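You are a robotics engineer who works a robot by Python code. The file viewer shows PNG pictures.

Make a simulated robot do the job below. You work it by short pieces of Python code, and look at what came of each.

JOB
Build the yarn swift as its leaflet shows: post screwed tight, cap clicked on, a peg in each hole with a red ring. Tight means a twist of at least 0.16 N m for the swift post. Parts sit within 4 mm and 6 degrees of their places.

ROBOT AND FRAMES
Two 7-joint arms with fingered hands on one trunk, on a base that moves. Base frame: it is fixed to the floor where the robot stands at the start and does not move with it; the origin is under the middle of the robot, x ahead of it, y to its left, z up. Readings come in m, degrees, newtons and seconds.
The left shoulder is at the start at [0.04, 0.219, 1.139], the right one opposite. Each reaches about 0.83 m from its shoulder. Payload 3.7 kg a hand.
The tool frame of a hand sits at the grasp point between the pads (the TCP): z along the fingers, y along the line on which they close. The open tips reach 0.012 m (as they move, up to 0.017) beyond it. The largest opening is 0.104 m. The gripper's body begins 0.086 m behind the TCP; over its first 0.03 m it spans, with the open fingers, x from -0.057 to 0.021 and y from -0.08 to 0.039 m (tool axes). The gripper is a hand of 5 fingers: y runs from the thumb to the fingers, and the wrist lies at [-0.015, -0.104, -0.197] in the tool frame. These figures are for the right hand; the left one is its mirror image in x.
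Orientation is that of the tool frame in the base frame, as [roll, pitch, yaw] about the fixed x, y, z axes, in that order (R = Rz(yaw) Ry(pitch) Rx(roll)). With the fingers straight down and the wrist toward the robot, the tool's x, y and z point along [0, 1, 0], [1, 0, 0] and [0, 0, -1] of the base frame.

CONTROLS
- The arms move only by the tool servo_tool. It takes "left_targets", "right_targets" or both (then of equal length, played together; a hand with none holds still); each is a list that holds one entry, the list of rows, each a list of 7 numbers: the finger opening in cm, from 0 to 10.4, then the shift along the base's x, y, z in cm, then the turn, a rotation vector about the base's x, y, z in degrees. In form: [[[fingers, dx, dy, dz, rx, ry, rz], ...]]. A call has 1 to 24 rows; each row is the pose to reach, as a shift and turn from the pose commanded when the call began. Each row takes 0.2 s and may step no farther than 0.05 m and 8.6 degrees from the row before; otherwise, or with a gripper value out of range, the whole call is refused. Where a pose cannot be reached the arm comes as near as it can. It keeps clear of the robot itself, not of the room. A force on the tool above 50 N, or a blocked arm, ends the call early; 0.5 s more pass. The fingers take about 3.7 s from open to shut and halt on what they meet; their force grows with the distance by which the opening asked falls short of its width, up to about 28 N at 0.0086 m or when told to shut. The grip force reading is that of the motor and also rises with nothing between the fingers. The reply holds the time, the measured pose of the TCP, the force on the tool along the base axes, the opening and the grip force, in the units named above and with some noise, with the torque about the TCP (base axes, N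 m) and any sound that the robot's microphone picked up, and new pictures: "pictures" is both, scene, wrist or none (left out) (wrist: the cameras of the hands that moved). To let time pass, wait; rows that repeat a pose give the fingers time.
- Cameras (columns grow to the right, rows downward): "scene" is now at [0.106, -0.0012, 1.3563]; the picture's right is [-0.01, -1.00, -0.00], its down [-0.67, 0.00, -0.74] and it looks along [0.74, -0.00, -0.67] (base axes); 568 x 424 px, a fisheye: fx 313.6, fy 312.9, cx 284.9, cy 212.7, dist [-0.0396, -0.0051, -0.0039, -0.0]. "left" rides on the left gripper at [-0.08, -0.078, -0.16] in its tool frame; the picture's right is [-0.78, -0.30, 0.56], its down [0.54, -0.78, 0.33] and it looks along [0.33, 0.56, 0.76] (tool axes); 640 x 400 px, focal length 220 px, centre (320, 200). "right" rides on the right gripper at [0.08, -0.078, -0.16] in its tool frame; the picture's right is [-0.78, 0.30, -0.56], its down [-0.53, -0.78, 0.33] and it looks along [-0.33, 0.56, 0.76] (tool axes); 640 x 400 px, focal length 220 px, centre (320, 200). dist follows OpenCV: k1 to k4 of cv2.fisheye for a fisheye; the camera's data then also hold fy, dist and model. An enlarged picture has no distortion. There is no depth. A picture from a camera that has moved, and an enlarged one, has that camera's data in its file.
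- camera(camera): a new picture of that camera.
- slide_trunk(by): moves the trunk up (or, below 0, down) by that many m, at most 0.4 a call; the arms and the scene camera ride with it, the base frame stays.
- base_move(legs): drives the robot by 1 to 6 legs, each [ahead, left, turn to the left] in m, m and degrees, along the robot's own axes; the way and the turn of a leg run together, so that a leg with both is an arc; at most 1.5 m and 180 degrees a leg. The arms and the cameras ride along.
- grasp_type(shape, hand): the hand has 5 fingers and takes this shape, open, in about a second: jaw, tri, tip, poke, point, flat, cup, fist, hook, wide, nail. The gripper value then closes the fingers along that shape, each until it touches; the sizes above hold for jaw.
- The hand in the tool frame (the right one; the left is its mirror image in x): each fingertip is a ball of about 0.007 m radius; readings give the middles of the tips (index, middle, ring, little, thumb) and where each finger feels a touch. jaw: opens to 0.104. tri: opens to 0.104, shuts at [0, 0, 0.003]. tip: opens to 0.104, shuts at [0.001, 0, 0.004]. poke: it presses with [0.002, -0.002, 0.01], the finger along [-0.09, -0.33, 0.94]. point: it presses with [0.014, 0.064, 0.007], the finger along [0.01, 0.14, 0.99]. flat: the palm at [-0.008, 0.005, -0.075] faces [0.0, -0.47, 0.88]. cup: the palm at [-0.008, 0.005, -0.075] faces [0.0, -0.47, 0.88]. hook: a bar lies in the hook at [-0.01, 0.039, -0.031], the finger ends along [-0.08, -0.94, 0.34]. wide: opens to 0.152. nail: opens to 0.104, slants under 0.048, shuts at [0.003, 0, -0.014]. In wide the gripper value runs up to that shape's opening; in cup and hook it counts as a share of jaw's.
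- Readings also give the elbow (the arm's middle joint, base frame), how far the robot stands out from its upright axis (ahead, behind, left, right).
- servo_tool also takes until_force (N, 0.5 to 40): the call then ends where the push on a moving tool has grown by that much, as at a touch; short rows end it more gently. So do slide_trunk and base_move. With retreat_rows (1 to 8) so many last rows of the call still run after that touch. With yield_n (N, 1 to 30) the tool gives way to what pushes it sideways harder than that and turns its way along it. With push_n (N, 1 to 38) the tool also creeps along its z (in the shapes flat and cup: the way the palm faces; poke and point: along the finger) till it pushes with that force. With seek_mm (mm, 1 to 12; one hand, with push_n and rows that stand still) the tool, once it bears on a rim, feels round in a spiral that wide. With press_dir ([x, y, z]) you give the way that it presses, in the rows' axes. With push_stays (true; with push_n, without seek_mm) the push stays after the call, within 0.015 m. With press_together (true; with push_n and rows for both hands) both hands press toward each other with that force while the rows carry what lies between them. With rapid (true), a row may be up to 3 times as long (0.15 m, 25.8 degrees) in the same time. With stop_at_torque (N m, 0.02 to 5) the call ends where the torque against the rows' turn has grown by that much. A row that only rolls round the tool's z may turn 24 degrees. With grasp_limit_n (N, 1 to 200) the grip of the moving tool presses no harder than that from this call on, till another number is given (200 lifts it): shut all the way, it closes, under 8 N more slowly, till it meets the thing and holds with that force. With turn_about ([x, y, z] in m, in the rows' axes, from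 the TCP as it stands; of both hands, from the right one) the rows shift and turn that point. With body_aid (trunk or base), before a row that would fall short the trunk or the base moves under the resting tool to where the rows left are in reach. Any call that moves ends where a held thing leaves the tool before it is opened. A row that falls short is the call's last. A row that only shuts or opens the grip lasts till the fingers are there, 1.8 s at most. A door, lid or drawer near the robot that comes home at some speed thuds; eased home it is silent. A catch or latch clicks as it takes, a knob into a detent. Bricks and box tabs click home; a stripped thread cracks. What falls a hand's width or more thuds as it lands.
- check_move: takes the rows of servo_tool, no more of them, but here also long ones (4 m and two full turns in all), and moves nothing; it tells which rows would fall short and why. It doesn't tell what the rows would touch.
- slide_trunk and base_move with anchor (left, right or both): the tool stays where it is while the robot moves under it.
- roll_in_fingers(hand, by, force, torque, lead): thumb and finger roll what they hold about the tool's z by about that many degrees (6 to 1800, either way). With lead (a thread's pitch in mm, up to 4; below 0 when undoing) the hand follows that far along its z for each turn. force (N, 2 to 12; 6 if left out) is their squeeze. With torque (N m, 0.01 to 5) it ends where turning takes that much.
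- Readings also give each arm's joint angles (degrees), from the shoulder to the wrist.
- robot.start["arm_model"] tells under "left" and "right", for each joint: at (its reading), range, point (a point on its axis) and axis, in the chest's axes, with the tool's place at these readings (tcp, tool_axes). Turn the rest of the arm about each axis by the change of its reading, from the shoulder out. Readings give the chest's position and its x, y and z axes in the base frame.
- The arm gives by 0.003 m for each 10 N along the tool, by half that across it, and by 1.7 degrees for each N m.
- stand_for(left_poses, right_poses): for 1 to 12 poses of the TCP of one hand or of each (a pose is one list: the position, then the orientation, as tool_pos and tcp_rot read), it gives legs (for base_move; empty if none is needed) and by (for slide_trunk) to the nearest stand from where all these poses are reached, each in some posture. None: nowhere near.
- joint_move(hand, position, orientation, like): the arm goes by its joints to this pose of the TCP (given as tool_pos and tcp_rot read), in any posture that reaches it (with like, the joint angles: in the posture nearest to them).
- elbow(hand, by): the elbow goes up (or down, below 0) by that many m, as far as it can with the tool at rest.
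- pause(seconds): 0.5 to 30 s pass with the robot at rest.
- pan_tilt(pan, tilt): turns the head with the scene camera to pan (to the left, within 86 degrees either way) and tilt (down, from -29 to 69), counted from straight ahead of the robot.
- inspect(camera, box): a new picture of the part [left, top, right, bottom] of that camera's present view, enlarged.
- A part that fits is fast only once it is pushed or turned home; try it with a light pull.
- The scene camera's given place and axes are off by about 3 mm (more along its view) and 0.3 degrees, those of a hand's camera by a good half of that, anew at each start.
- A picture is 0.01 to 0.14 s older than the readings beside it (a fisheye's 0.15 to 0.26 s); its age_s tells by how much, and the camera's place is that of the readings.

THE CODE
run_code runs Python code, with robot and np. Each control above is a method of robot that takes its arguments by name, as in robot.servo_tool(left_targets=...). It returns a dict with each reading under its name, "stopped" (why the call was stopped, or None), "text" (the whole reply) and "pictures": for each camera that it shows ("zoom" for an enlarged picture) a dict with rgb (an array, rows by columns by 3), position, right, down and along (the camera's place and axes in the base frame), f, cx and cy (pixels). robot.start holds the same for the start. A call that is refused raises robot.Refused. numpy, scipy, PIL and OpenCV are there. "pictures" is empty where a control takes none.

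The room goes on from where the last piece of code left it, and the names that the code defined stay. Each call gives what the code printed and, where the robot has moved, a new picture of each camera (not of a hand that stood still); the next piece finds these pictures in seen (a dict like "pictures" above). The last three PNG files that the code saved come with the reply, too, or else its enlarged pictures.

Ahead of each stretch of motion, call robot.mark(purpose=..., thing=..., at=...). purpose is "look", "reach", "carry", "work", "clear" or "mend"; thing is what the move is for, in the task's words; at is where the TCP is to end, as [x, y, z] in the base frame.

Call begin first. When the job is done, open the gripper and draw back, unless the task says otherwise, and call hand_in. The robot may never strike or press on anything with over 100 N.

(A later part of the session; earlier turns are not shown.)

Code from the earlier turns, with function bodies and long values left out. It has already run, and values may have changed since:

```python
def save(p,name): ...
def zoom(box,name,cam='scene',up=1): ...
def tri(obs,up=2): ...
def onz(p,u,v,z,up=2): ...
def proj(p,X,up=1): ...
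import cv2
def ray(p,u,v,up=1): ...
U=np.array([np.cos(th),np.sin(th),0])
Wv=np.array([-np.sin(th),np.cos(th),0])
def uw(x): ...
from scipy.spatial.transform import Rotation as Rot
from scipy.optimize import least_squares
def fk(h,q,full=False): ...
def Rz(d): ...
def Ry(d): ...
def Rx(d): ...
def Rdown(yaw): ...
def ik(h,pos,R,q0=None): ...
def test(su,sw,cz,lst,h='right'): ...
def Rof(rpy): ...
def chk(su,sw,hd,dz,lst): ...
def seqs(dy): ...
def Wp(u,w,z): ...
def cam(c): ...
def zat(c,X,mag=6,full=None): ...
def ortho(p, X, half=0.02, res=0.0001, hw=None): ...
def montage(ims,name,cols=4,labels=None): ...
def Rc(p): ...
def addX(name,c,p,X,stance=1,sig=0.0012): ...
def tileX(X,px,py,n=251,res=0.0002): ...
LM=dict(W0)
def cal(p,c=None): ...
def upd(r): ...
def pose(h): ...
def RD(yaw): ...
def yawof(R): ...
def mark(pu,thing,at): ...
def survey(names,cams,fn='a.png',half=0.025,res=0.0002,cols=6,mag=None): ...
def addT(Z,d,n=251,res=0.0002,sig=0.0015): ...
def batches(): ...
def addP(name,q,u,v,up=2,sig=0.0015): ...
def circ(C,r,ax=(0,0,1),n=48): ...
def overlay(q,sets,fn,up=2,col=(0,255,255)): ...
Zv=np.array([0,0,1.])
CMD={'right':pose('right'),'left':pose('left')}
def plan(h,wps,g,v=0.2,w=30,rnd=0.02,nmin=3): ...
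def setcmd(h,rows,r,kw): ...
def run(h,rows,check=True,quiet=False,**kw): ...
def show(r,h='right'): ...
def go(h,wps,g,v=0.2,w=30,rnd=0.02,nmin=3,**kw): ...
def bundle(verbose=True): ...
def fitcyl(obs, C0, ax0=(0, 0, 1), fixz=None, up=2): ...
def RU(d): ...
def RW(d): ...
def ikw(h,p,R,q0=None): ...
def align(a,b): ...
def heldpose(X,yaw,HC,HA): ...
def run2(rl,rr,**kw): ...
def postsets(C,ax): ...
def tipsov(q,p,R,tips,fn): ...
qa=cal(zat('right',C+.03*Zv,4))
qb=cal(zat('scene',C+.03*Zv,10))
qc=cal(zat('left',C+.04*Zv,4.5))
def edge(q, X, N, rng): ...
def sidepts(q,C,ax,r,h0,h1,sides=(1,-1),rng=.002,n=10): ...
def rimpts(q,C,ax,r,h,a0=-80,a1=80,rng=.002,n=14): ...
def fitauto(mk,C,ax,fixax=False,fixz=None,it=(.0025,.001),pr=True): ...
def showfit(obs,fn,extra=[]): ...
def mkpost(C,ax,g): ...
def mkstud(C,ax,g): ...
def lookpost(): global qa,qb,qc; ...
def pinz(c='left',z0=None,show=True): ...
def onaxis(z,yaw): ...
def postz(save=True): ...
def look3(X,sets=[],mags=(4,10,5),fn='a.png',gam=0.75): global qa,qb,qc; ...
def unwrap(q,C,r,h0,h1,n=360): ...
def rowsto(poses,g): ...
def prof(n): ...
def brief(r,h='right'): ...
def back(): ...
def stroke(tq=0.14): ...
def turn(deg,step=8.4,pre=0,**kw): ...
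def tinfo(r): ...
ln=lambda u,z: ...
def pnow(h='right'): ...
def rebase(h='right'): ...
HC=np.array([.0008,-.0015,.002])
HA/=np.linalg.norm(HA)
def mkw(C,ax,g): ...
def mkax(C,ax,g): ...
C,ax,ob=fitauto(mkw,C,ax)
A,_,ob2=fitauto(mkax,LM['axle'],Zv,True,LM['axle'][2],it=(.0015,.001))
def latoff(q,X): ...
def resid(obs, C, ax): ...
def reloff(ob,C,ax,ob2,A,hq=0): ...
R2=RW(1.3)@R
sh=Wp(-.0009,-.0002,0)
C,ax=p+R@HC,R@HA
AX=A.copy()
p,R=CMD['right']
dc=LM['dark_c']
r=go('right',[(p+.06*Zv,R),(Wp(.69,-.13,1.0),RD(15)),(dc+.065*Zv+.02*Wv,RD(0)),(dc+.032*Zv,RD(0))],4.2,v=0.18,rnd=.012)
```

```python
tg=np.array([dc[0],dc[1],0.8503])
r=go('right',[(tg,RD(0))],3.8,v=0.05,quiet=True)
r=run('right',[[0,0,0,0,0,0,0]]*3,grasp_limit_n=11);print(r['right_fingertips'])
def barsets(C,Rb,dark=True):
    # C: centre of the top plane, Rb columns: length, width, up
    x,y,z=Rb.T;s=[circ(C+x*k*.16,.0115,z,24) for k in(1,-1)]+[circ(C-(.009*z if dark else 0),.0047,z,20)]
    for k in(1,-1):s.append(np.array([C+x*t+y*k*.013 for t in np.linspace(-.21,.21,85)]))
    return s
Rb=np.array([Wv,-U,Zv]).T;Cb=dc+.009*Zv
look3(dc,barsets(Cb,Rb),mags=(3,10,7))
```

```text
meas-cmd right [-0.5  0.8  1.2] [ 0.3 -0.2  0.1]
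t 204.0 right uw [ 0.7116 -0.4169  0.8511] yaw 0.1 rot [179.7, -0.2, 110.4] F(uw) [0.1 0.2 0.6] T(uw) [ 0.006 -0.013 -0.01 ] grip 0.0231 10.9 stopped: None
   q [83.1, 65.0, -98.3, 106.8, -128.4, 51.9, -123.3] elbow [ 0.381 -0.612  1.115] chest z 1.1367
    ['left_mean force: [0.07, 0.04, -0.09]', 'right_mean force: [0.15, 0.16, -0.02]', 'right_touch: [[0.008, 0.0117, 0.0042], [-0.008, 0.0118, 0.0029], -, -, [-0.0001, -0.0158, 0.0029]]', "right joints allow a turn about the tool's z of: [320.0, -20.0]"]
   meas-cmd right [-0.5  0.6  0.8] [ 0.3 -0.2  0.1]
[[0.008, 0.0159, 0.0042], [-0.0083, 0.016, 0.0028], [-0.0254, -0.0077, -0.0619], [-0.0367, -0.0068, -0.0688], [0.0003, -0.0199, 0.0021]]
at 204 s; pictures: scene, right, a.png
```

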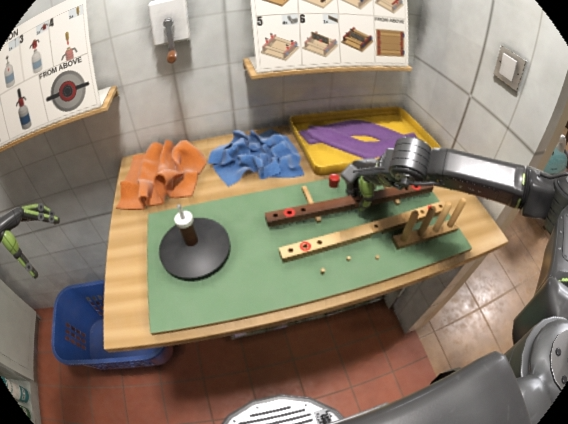

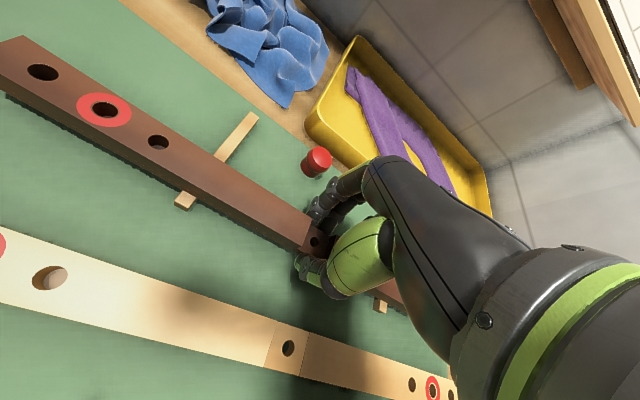

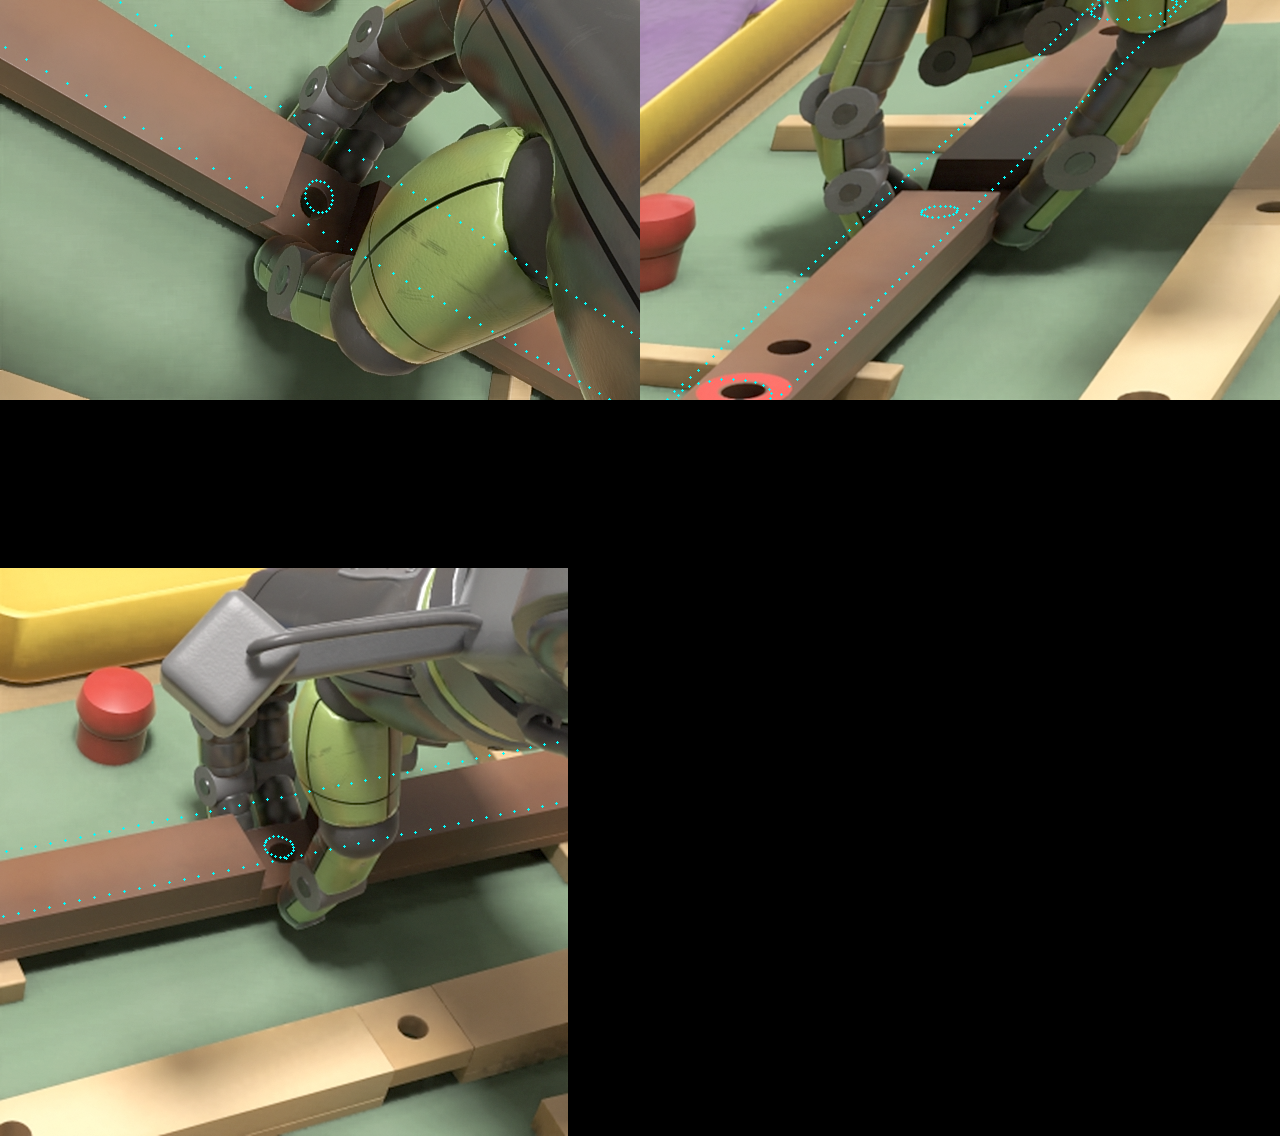

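```python
def barmodel(dark,cpos):
    # points, tangents in the bar frame (origin: centre of top plane)
    M=[]
    def ring(c,r,n):
        for a in np.linspace(0,2*np.pi,n,endpoint=False):M.append((np.array(c)+r*np.array([np.cos(a),np.sin(a),0]),np.array([-np.sin(a),np.cos(a),0])))
    ring([.16,0,0.0002],.0115,20);ring([-.16,0,0.0002],.0115,20);ring([0,0,-.009 if dark else 0],.0047,20)
    for t in np.r_[np.linspace(.018,.2,22),-np.linspace(.018,.2,22)]:
        for k in(1,-1):
            M.append((np.array([t,k*.013,0]),np.array([1.,0,0])))
            if cpos[1]*k>.03:M.append((np.array([t,k*.013,-.018]),np.array([1.,0,0])))
    return M
def fitbar(C,Rb,dark,it=(.004,.002,.0008),fn='a.png',cams=('right','scene','left'),fixroll=False):
    qs=[]
    for c in cams:
        full=cam(c)
        for t in(0,.15,-.15):
            X=C+Rb[:,0]*t;d=X-full['position'];cs=d@full['along']/np.linalg.norm(d)
            if cs<.3:continue
            z=zat(c,X,9 if c=='scene' else np.clip(np.linalg.norm(d)*22*cs**1.5,2.5,7),full)
            if z is not None:qs.append(cal(z))
    for g in it:
        ob=[]
        for q in qs:
            for X,T in barmodel(dark,Rb.T@(q['position']-C)):
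                Xw=C+Rb@X;d=Xw-q['position'];n=np.cross(d,Rb@T);n/=np.linalg.norm(n);e=edge(q,Xw,n,g)
                if e is not None:ob.append((q,X,T,e,ray(q,*e)[1]))
        O=np.array([o[0]['position'] for o in ob]);Xs=np.array([o[1] for o in ob]);Ts=np.array([o[2] for o in ob]);D=np.array([o[4] for o in ob])
        def f(x):
            Rn=Rb@Rot.from_rotvec(x[3:]/np.array([20,150,150])).as_matrix();n=np.cross(D,Ts@Rn.T);n/=np.linalg.norm(n,axis=1)[:,None]
            return np.r_[((C+x[:3]/1000+Xs@Rn.T-O)*n).sum(1)*1000,x*.02,x[3]*(100 if fixroll else 0)]
        s=least_squares(f,np.zeros(6),loss='cauchy',f_scale=g*300);C=C+s.x[:3]/1000;Rb=Rb@Rot.from_rotvec(s.x[3:]/np.array([20,150,150])).as_matrix()
    print('bar',uw(C),'dir %.2f pitch %.2f roll %.2f'%(np.degrees(np.arctan2(Rb[:,0]@Wv,Rb[:,0]@U)),np.degrees(Rb[2,0]),np.degrees(Rb[2,1])),'n',len(ob),'med',np.median(abs(s.fun)).round(2))
    p,R=pnow();print('  in tool',(R.T@(C-p)*1000).round(1),'len',(R.T@Rb[:,0]).round(3),'up',(R.T@Rb[:,2]).round(3))
    if fn:montage([cv2.resize(overlay(q,barsets(C,Rb,dark),None,1),None,fx=400/q['rgb'].shape[0],fy=400/q['rgb'].shape[0],interpolation=cv2.INTER_AREA) for q in qs],fn,3)
    return C,Rb
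Cb,Rb=fitbar(Cb-.002*U,Rb,True,fn=None)
p,R=pnow();BC,BR=R.T@(Cb-p),R.T@Rb
mark('carry','dark arm',AX-.024*Zv)
r=go('right',[(CMD['right'][0]+.03*Zv,None)],0,v=0.06);print(r['right_fingertips'])
p,R=pnow();Cb,Rb=fitbar(p+R@BC,R@BR,True)
```

```text
bar [ 0.7092 -0.4166  0.8604] dir 90.04 pitch -0.19 roll 0.45 n 564 med 0.08
  in tool [  0.3  -2.8 -10.3] len [ 1.    -0.001  0.004] up [ 0.004  0.012 -1.   ]
t 205.3 right uw [ 0.7103 -0.4162  0.881 ] yaw 0.1 rot [179.7, -0.2, 110.4] F(uw) [ 0.9 -0.4 -2.6] T(uw) [ 0.014  0.038 -0.01 ] grip 0.0231 11.3 stopped: None
   q [86.1, 65.9, -96.5, 108.3, -124.5, 55.3, -125.7] elbow [ 0.379 -0.616  1.125] chest z 1.1368
    ['right_touch: [[0.0086, 0.011, 0.0033], [-0.0073, 0.0115, 0.0032], -, -, [0.0006, -0.0153, 0.0024]]', "right joints allow a turn about the tool's z of: [320.0, -20.0]"]
   meas-cmd right [-1.8  1.2  0.7] [ 0.3 -0.2  0.1]
[[0.008, 0.0159, 0.0042], [-0.0083, 0.016, 0.0028], [-0.0257, -0.0054, -0.0651], [-0.0377, -0.0062, -0.0718], [0.0013, -0.0201, 0.0022]]
bar [ 0.7081 -0.4138  0.8925] dir 88.63 pitch -0.22 roll 0.58 n 483 med 0.16
  in tool [  1.4  -2.9 -11. ] len [1.    0.023 0.005] up [ 0.004  0.015 -1.   ]
at 205 s; pictures: scene, right, a.png
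```

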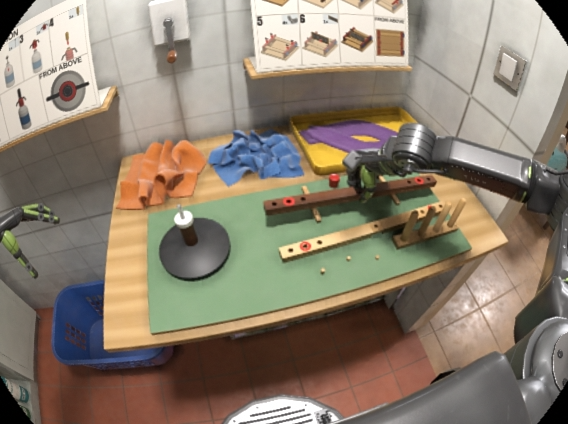

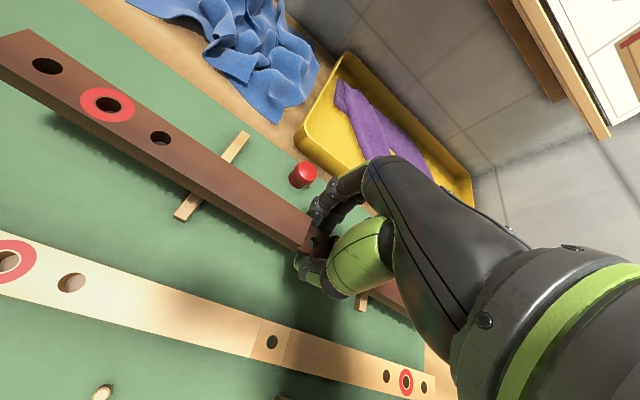

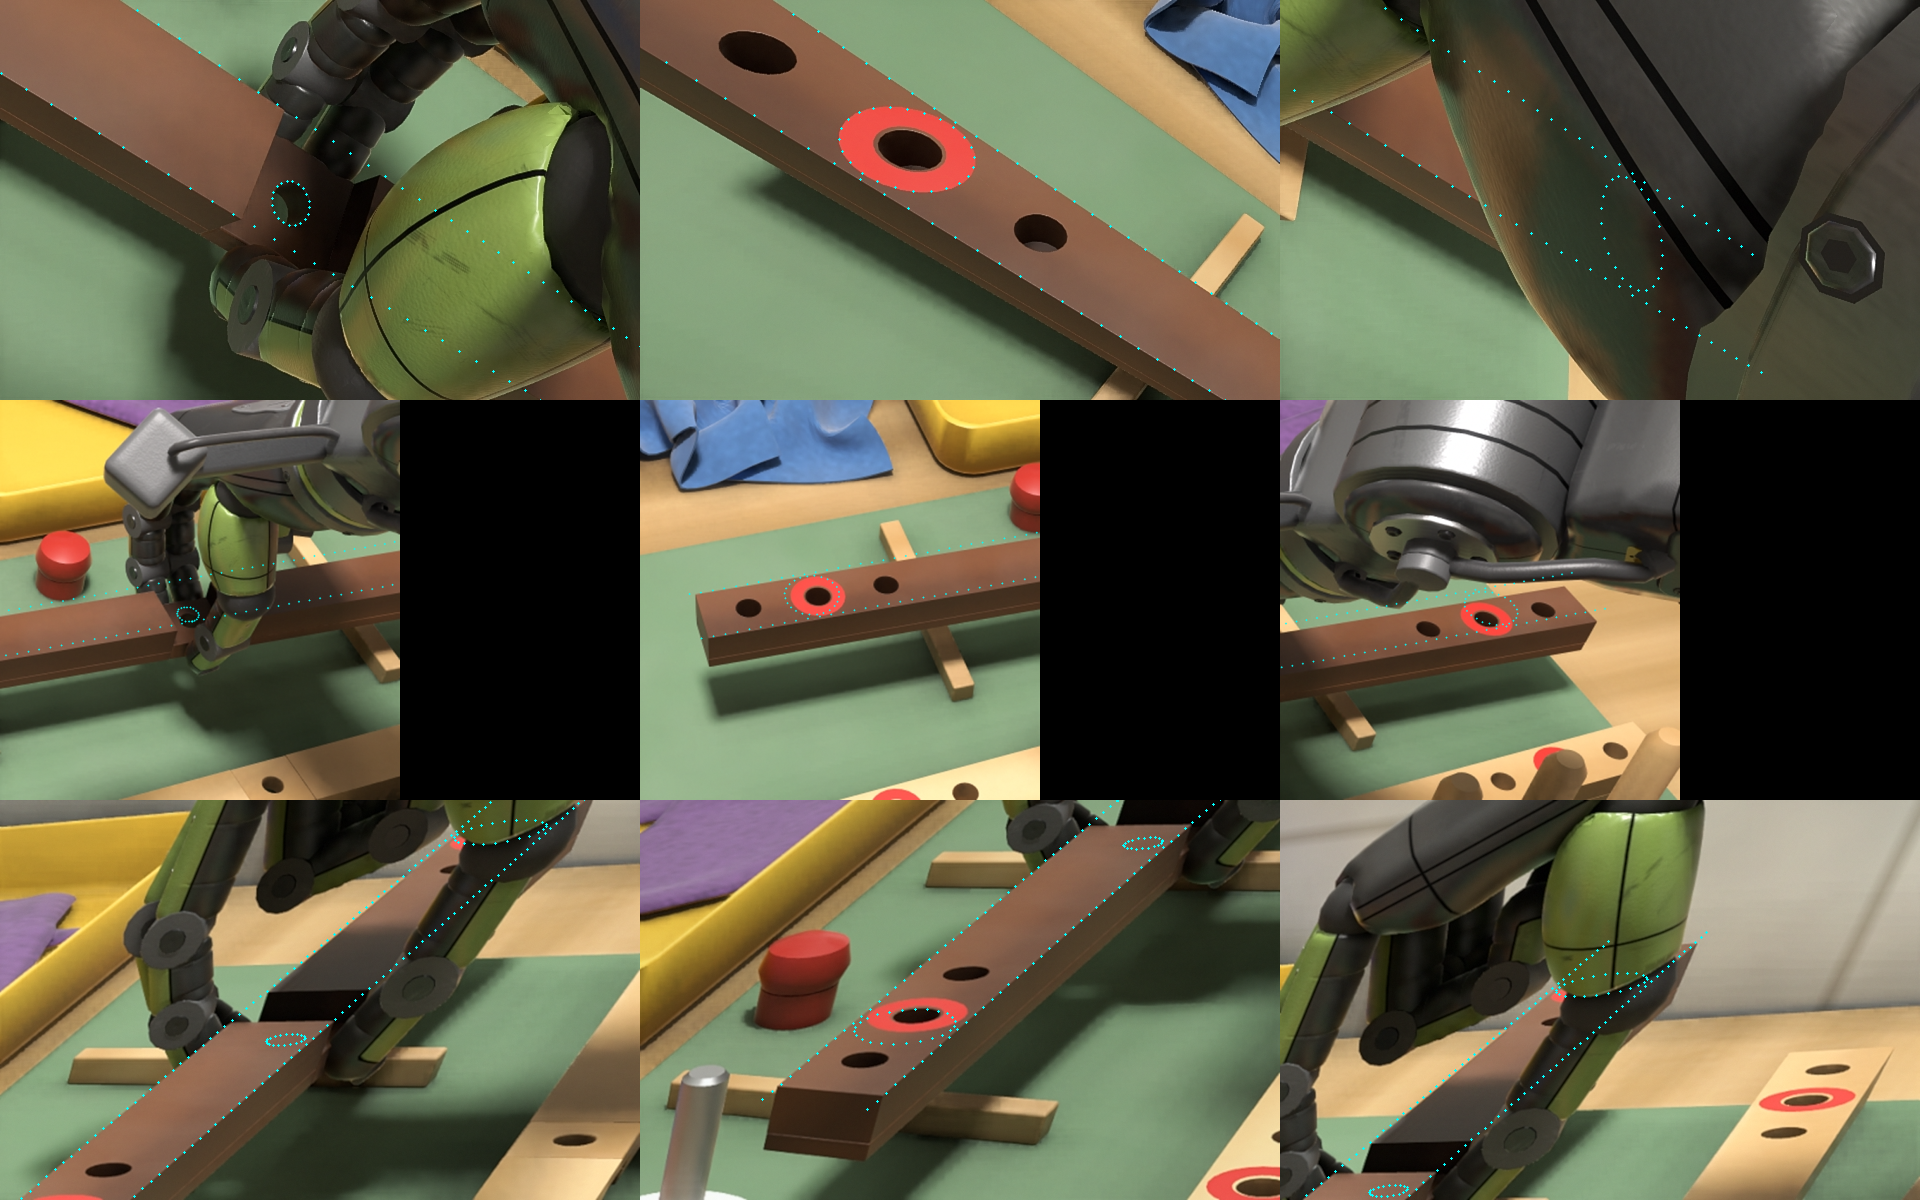

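```python
BC=np.array([.0005,-.0028,-.0103])
def barpose(X,deg,BC,BR):
    Rb=Rz(deg-90)@np.array([Wv,-U,Zv]).T;R=Rb@BR.T;return np.asarray(X)-R@BC,R
tp,tR=barpose(AX+.0235*Zv,52,BC,BR);p,R=CMD['right']
rows=plan('right',[(Wp(.708,-.39,.975),R),(Wp(.703,-.33,.998),R),(tp+.019*Zv-.02*Wv,tR),(tp+.008*Zv,tR)],0,v=0.14,w=22,rnd=.015)
rows+=rowsto([(tp+.004*Zv,tR),(tp+.0015*Zv,tR),(tp,tR),(tp,tR)],0)[:24-len(rows)];print(len(rows))
r=run('right',rows);print(r['right_fingertips'])
p,R=pnow();Cb,Rb=fitbar(p+R@BC,R@BR,True,it=(.006,.004,.002,.0008));print(uw(p-CMD['right'][0])*1000)
```

```text
23
t 210.9 right uw [ 0.683  -0.0501  0.981 ] yaw -37.9 rot [179.1, -0.2, 72.4] F(uw) [-0.2 -1.3 -1.5] T(uw) [ 0.009 -0.003  0.01 ] grip 0.0215 10.7 stopped: None
   q [102.8, -4.4, -97.1, 81.8, -108.7, 103.8, -59.9] elbow [ 0.539 -0.285  1.202] chest z 1.1358
    ['right_touch: [[0.0097, 0.0118, 0.0046], [-0.009, 0.0117, 0.0036], -, -, [0.0014, -0.0147, 0.0029]]', "right joints allow a turn about the tool's z of: [50.0, -100.0]"]
   meas-cmd right [-2.4  1.8  1.6] [-0.1 -0.2  0.2]
[[0.0089, 0.0171, 0.0032], [-0.0094, 0.017, 0.0044], [-0.0247, -0.0045, -0.0652], [-0.0377, -0.0062, -0.0718], [0.0013, -0.0201, 0.0022]]
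bar [ 0.6831 -0.0494  0.9894] dir 51.28 pitch 0.80 roll 1.38 n 507 med 0.14
  in tool [ 0.8 -2.  -9.4] len [ 1.     0.015 -0.014] up [-0.014  0.039 -0.999]
[-0.9997  0.4698  0.5617]
at 211 s; pictures: scene, right, a.png
```

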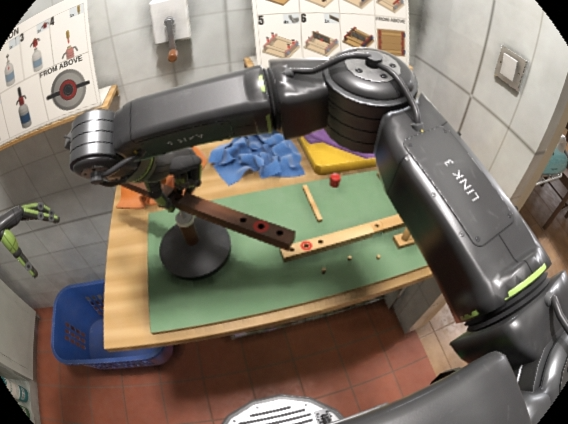

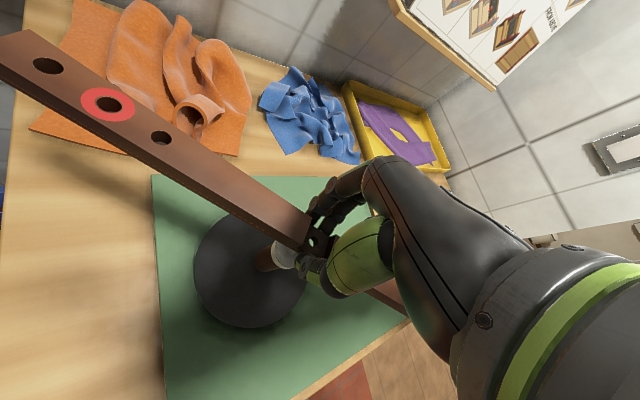

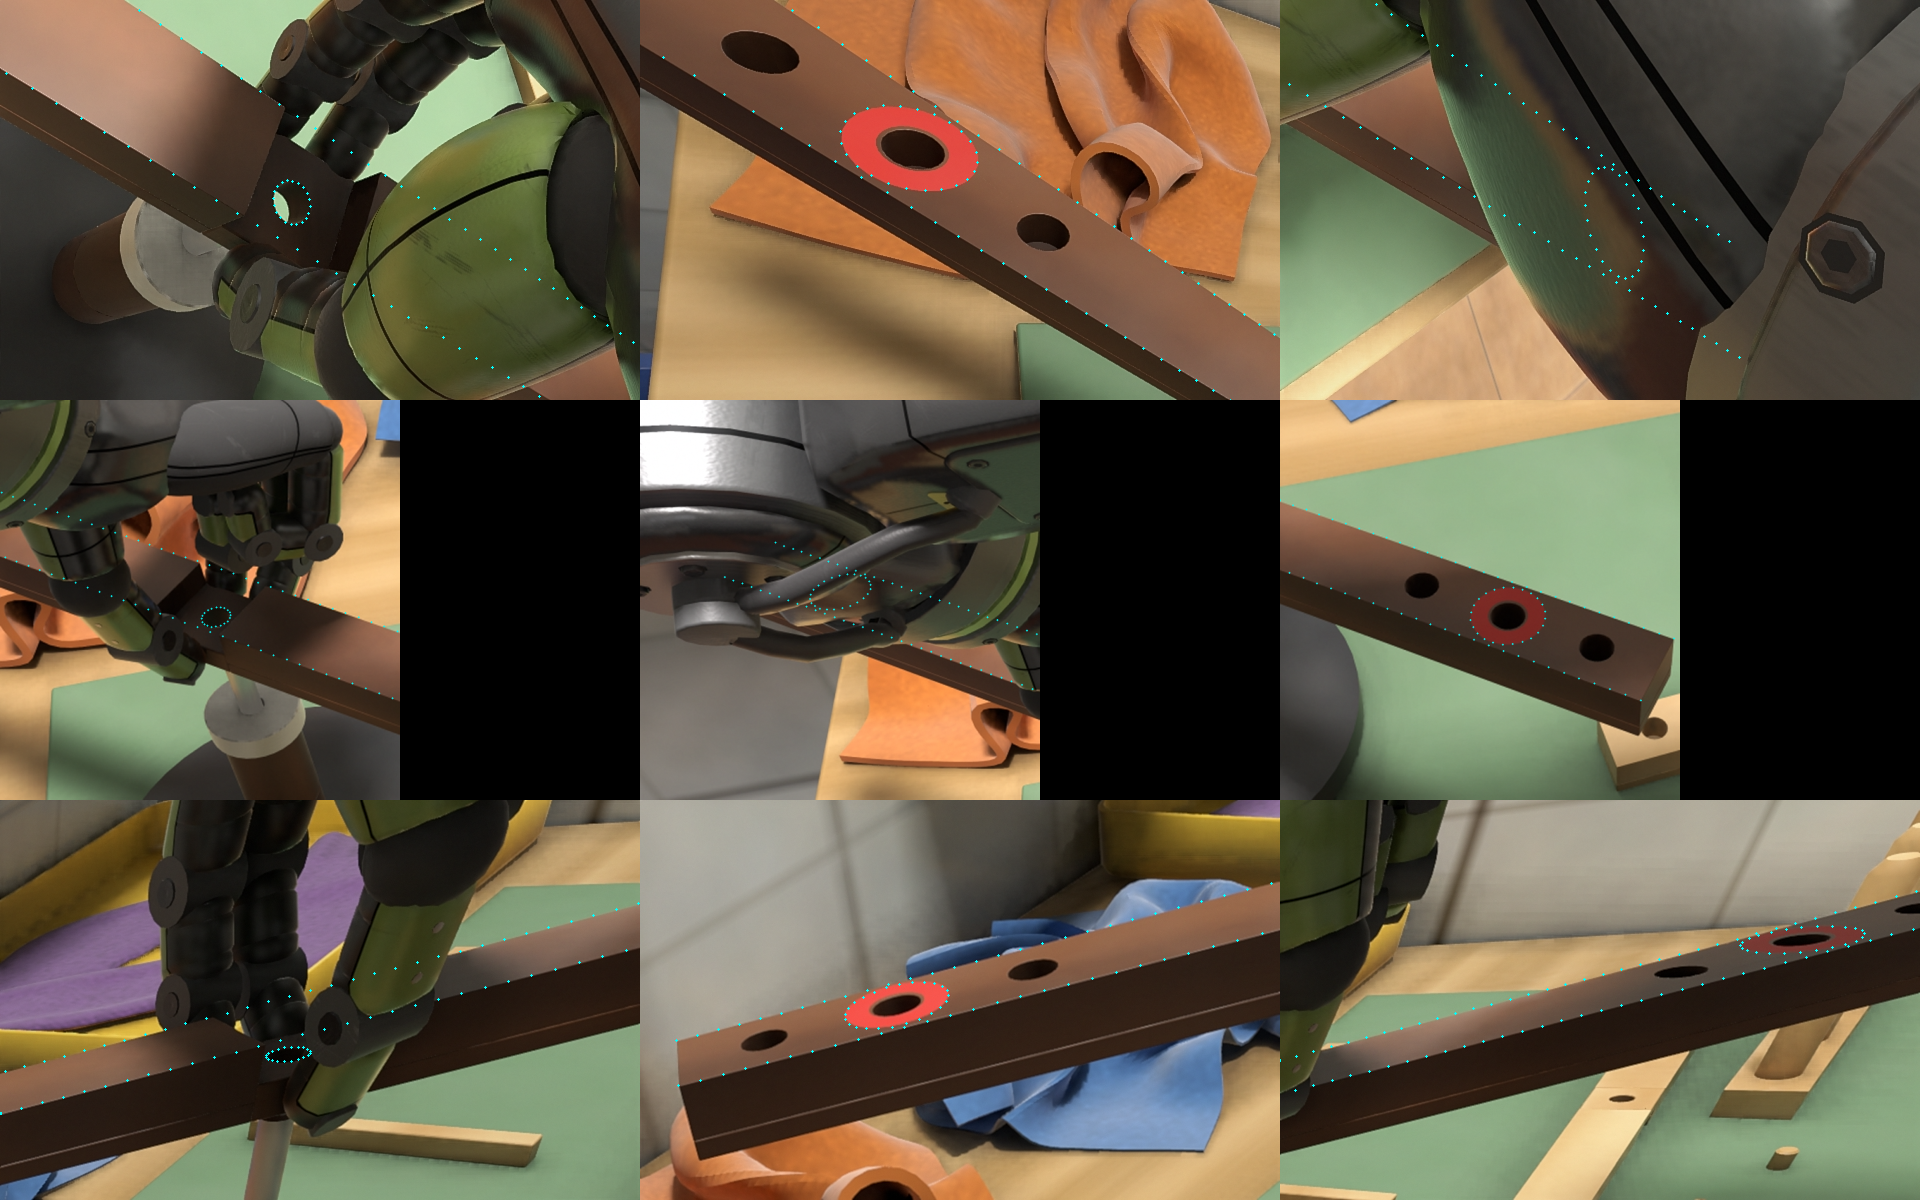

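```python
def barcorr(Cb,Rb,X,deg):
    # pose to command so that the measured bar goes to X, level, at direction deg
    p,R=CMD['right'];dR=Rz(deg-90)@np.array([Wv,-U,Zv]).T@Rb.T
    return np.asarray(X)+dR@(p-Cb),dR@R
p,R=pnow();BC,BR=R.T@(Cb-p),R.T@Rb
a=barcorr(Cb,Rb,AX+.020*Zv,51.5);b=barcorr(Cb,Rb,AX-.018*Zv,51.5)
r=go('right',[a,b],0,v=0.015,w=3,rnd=0,until_force=3.5);print(r['right_fingertips'])
p,R=pnow();Cb,Rb=fitbar(p+R@BC,R@BR,True)
```

```text
t 214.8 right uw [ 0.6847 -0.0509  0.9462] yaw -37.9 rot [177.8, 0.5, 72.4] F(uw) [ 0.1  0.6 -1.1] T(uw) [-0.02  -0.025  0.01 ] grip 0.0214 11.4 stopped: stopped in row 17 (right hand): the force on the tool changed by as much as was asked; the commanded pose now lies on the row's line, as far along as the tool got
   q [97.2, -5.0, -97.7, 81.9, -114.5, 104.7, -58.8] elbow [ 0.542 -0.286  1.175] chest z 1.1363
    ['right_touch: [[0.0088, 0.0103, 0.004], [-0.0084, 0.0108, 0.0047], -, -, [-0.0005, -0.0151, 0.0023]]', "right joints allow a turn about the tool's z of: [50.0, -100.0]", "stopped in row 17 (right hand): the force on the tool changed by as much as was asked; the commanded pose now lies on the row's line, as far along as the tool got"]
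[[0.0083, 0.0157, 0.0041], [-0.0088, 0.0166, 0.0035], [-0.0247, -0.0045, -0.0652], [-0.0377, -0.0062, -0.0718], [-0.0002, -0.0201, 0.0021]]
bar [ 0.682  -0.0499  0.9547] dir 51.13 pitch -0.16 roll -0.44 n 477 med 0.25
  in tool [  0.5  -2.9 -10.5] len [ 1.     0.016 -0.008] up [-0.008  0.028 -1.   ]
at 215 s; pictures: scene, right, a.png
```

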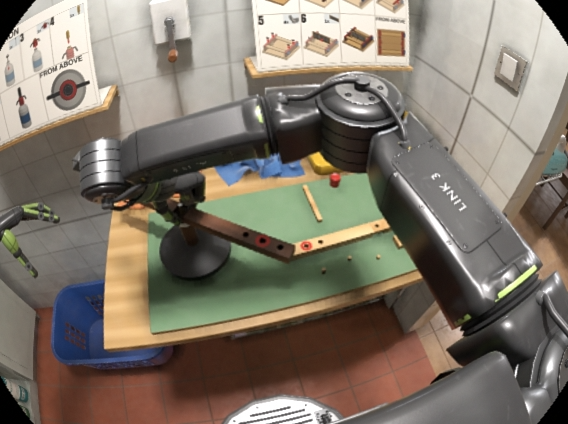

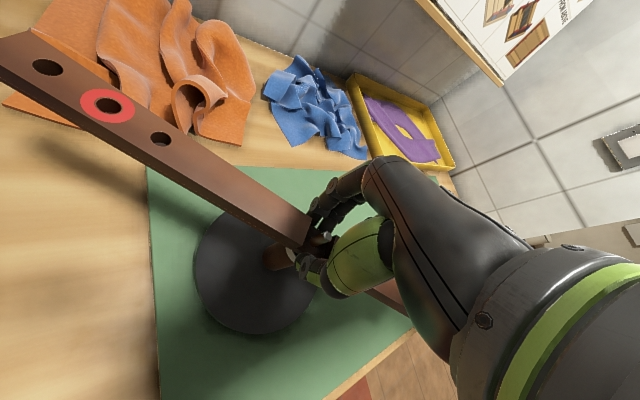

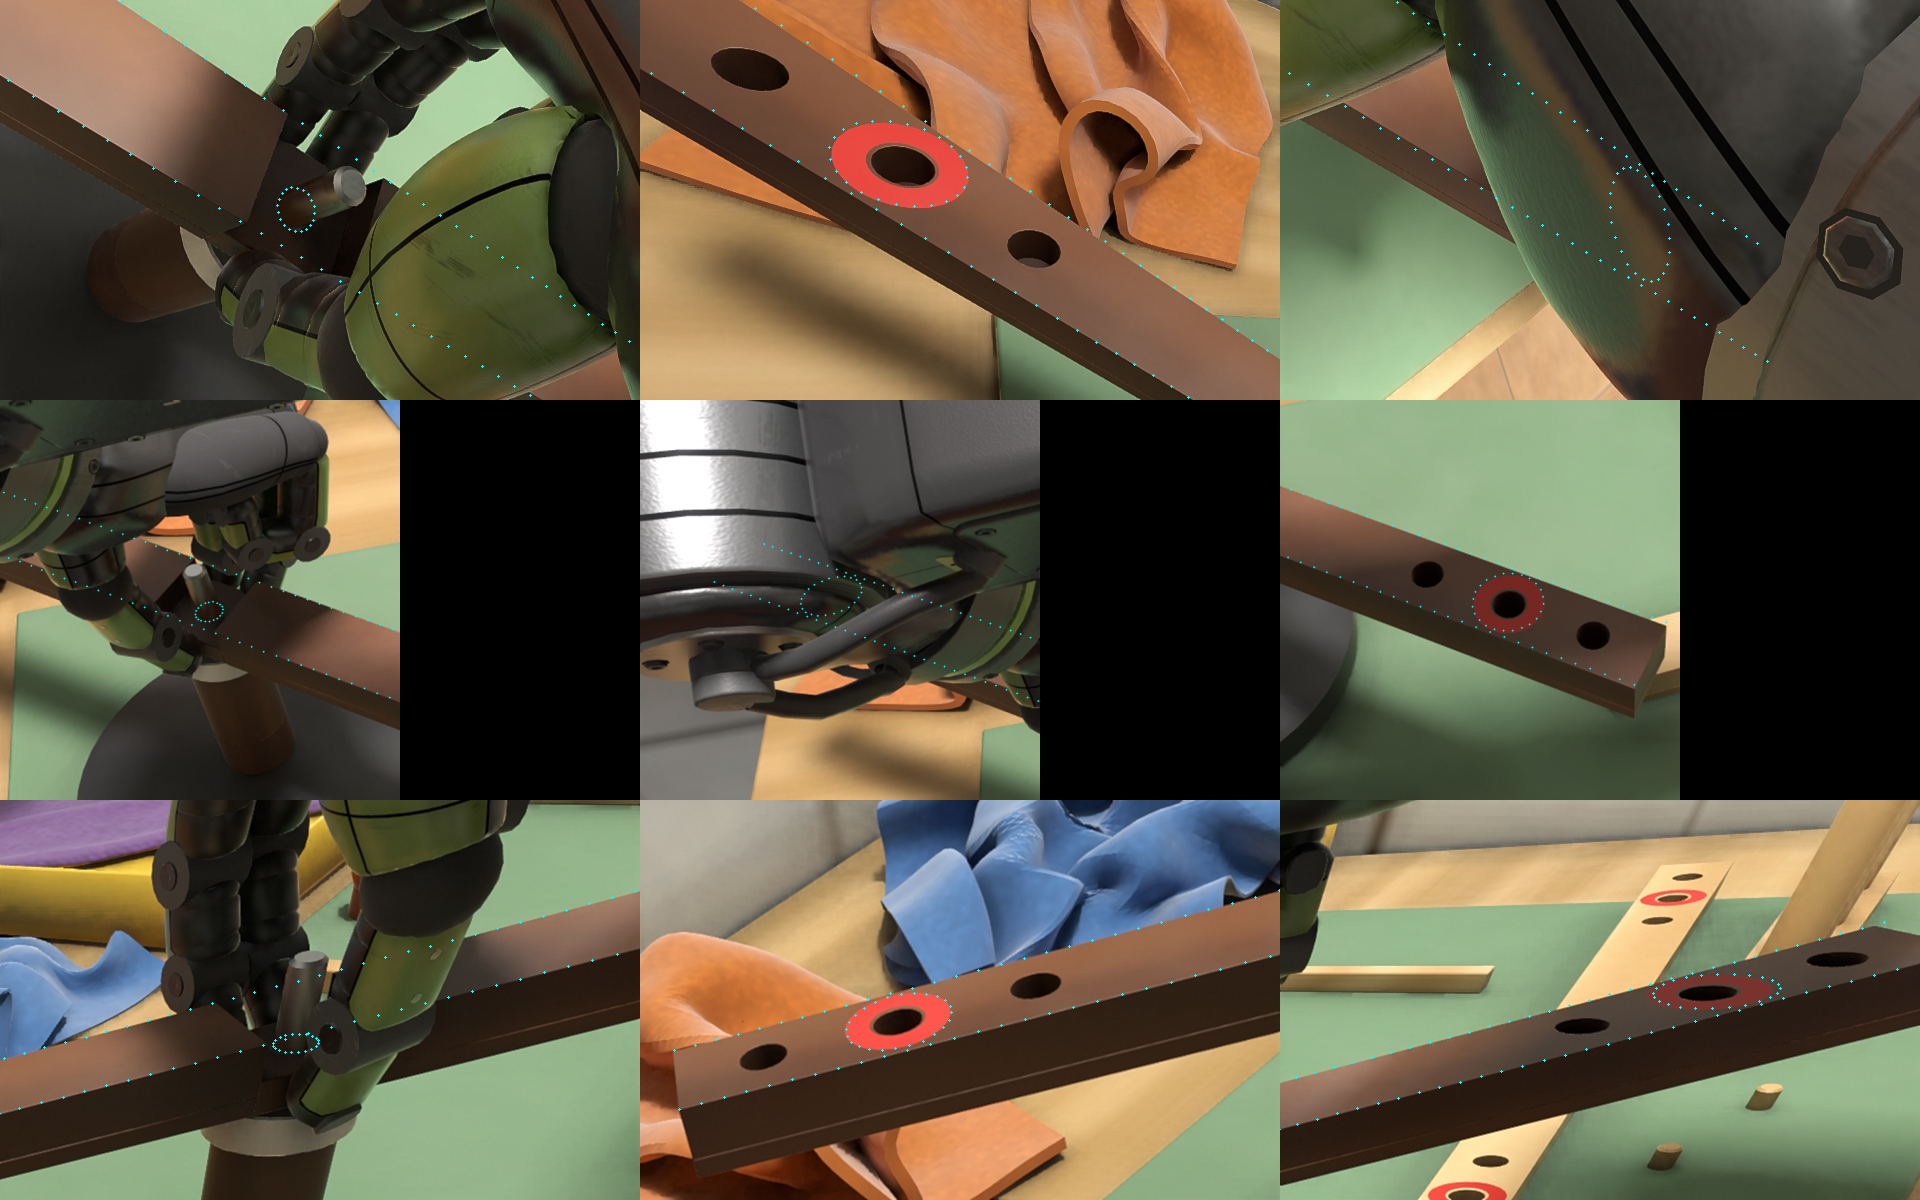

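```python
rebase();p,R=CMD['right'];lc=LM['light_c'];dl=LM['light_L']-LM['light_R'];yl=np.degrees(np.arctan2(dl@Wv,dl@U))-90;print(yl)
mark('clear','dark arm',p+.05*Zv)
r=run('right',[[4.0,0,0,0,0,0,0]],quiet=True)
mark('reach','light arm',lc)
r=go('right',[(p+.055*Zv,R),(Wp(.675,-.14,1.005),RD(-28)),(Wp(.65,-.3,.99),RD(-8)),(lc+.075*Zv+.005*Wv,RD(yl)),(lc+.032*Zv,RD(yl))],4.0,v=0.17,rnd=.012)
Cd,Rd=fitbar(AX-.014*Zv,Rz(51.1-90)@np.array([Wv,-U,Zv]).T,True,it=(.006,.004,.002,.0008))
look3(lc+.03*Zv,barsets(lc,Rz(yl)@np.array([Wv,-U,Zv]).T,False),mags=(1.5,5,4),fn='b.png')
```

```text
2.961428113938922
   meas-cmd right [-0.1 -1.3 -0.1] [ 0.2 -0.2  0.1]
t 221.1 right uw [ 0.6324 -0.4265  0.8831] yaw 3.1 rot [179.8, -0.2, 113.4] F(uw) [-0.4 -0.4  0.6] T(uw) [ 0.006 -0.013  0.02 ] grip 0.0398 0.0 stopped: None
   q [95.2, 78.4, -107.4, 123.7, -126.2, 53.8, -124.9] elbow [ 0.314 -0.635  1.135] chest z 1.1362
    ["right joints allow a turn about the tool's z of: [320.0, -20.0]"]
   meas-cmd right [-0.4 -1.2  1.1] [ 0.3 -0.1  0.1]
bar [ 0.6837 -0.0503  0.9512] dir 52.55 pitch 0.13 roll -0.54 n 387 med 0.1
  in tool [371.4  69.7 -66.2] len [0.76  0.65  0.001] up [ 0.007 -0.007 -1.   ]
at 221 s; pictures: scene, right, a.png, b.png
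```

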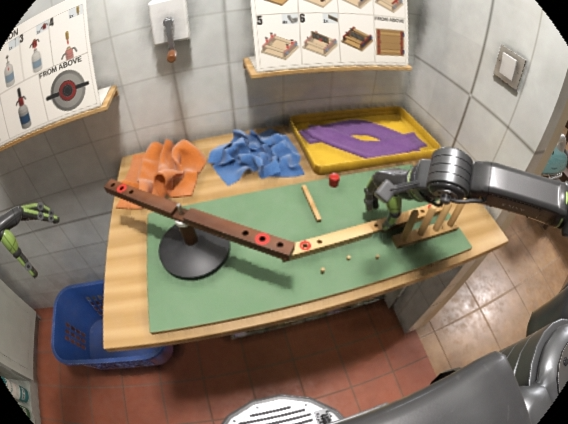

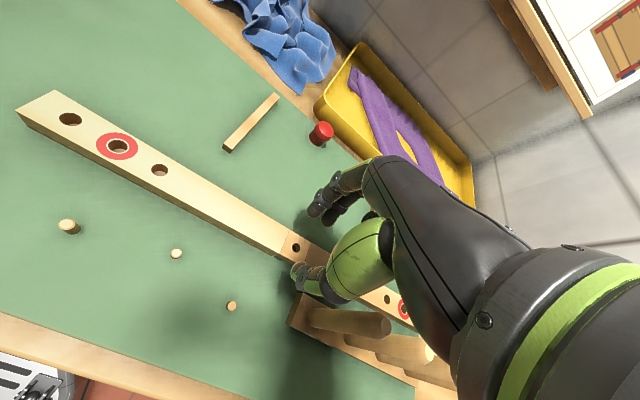

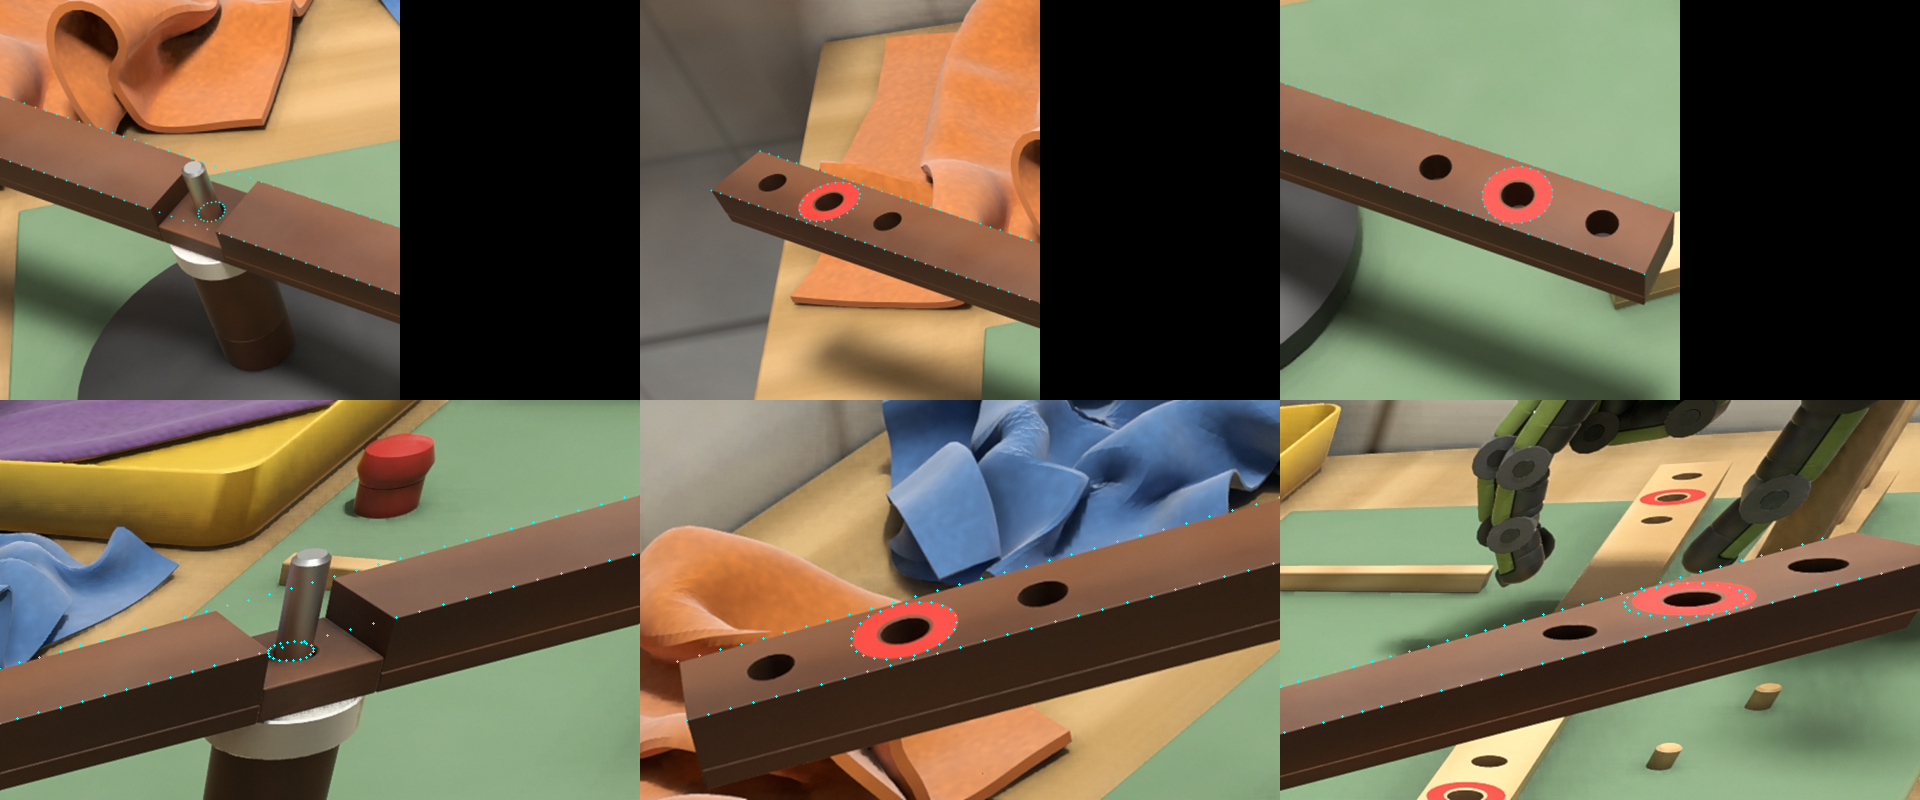

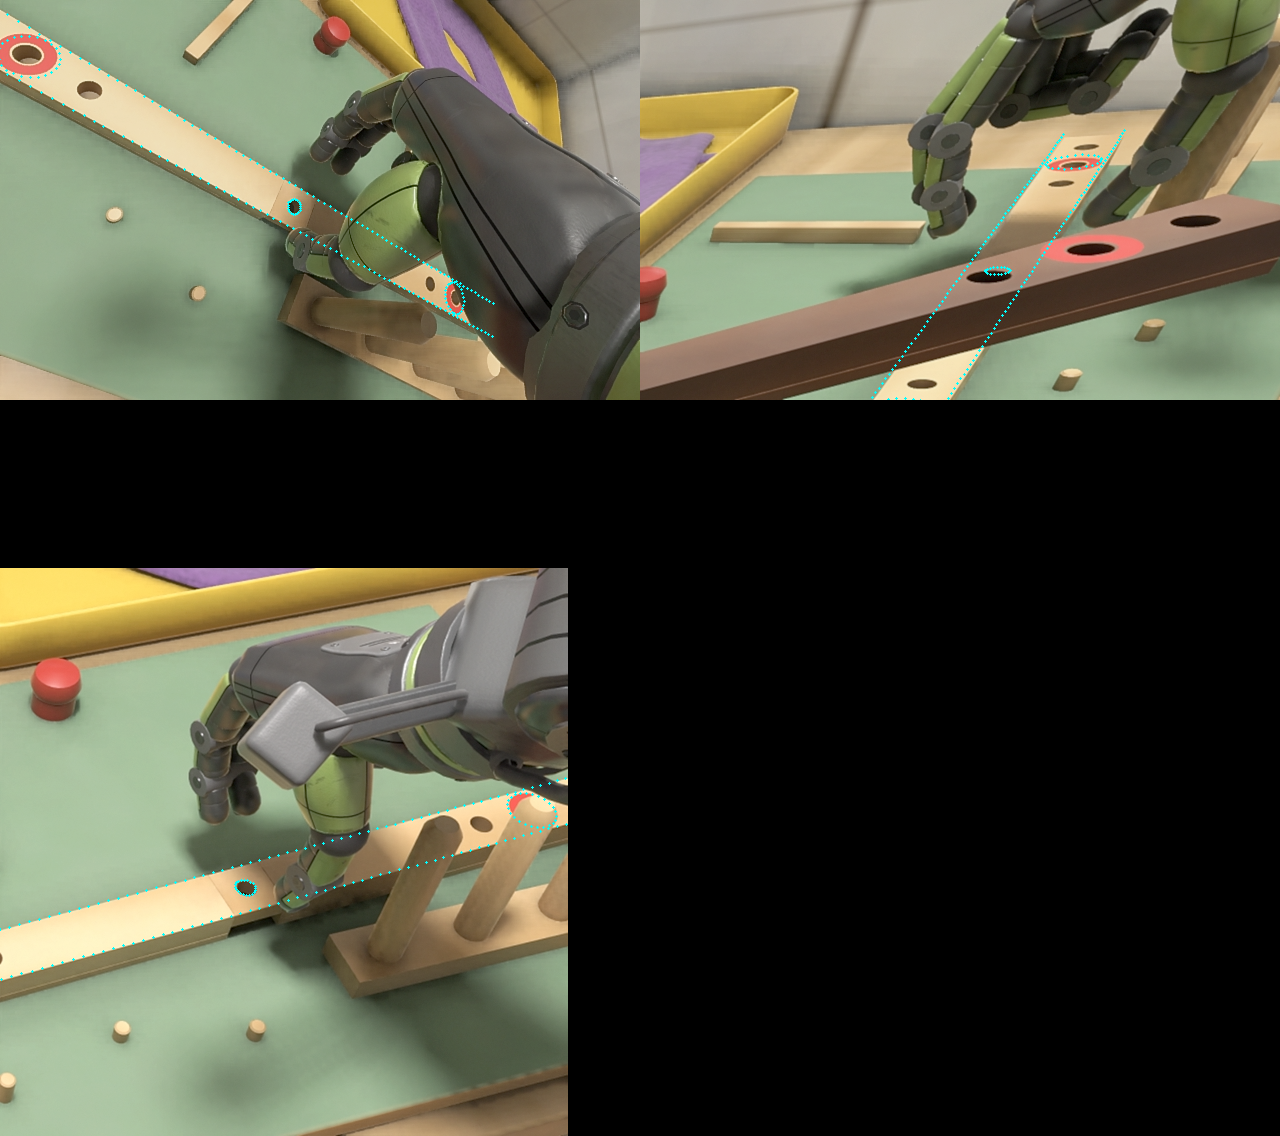

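```python
tg=np.array([lc[0],lc[1],0.8485])+Wp(.0015,.0002,0)
r=go('right',[(tg,RD(yl))],3.7,v=0.025,until_force=3,quiet=True);print(r['stopped'])
assert not r['stopped']
r=run('right',[[0,0,0,0,0,0,0]]*3,grasp_limit_n=11);print(r['right_fingertips'])
Cb,Rb=fitbar(lc-.001*U,Rz(yl)@np.array([Wv,-U,Zv]).T,False)
```

```text
meas-cmd right [0.4 0.4 0.7] [ 0.3 -0.1  0.1]
None
t 225.2 right uw [ 0.6349 -0.4239  0.8502] yaw 3.0 rot [179.8, -0.2, 113.3] F(uw) [ 0.1  0.1 -0.4] T(uw) [-0.009  0.003 -0.04 ] grip 0.0195 10.7 stopped: None
   q [92.4, 76.4, -111.7, 121.7, -133.0, 49.3, -120.0] elbow [ 0.324 -0.633  1.136] chest z 1.1376
    ['left_mean force: [0.25, -0.11, -0.18]', 'right_mean force: [0.04, -0.16, 0.12]', 'right_touch: [[0.0091, 0.0109, 0.0034], [-0.0084, 0.0113, 0.0041], -, -, [-0.0003, -0.0156, 0.0032]]', "right joints allow a turn about the tool's z of: [320.0, -20.0]"]
   meas-cmd right [0.6 1.2 1.7] [ 0.3 -0.1  0. ]
[[0.0075, 0.0148, 0.0043], [-0.0094, 0.0153, 0.0037], [-0.0252, -0.0069, -0.0621], [-0.036, -0.0067, -0.0686], [-0.0006, -0.0214, 0.0031]]
bar [ 0.6324 -0.4245  0.8498] dir 93.74 pitch 0.04 roll -3.71 n 493 med 0.24
  in tool [-0.1 -2.  -0.8] len [ 1.    -0.013  0.001] up [ 0.    -0.063 -0.998]
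at 225 s; pictures: scene, right, a.png
```

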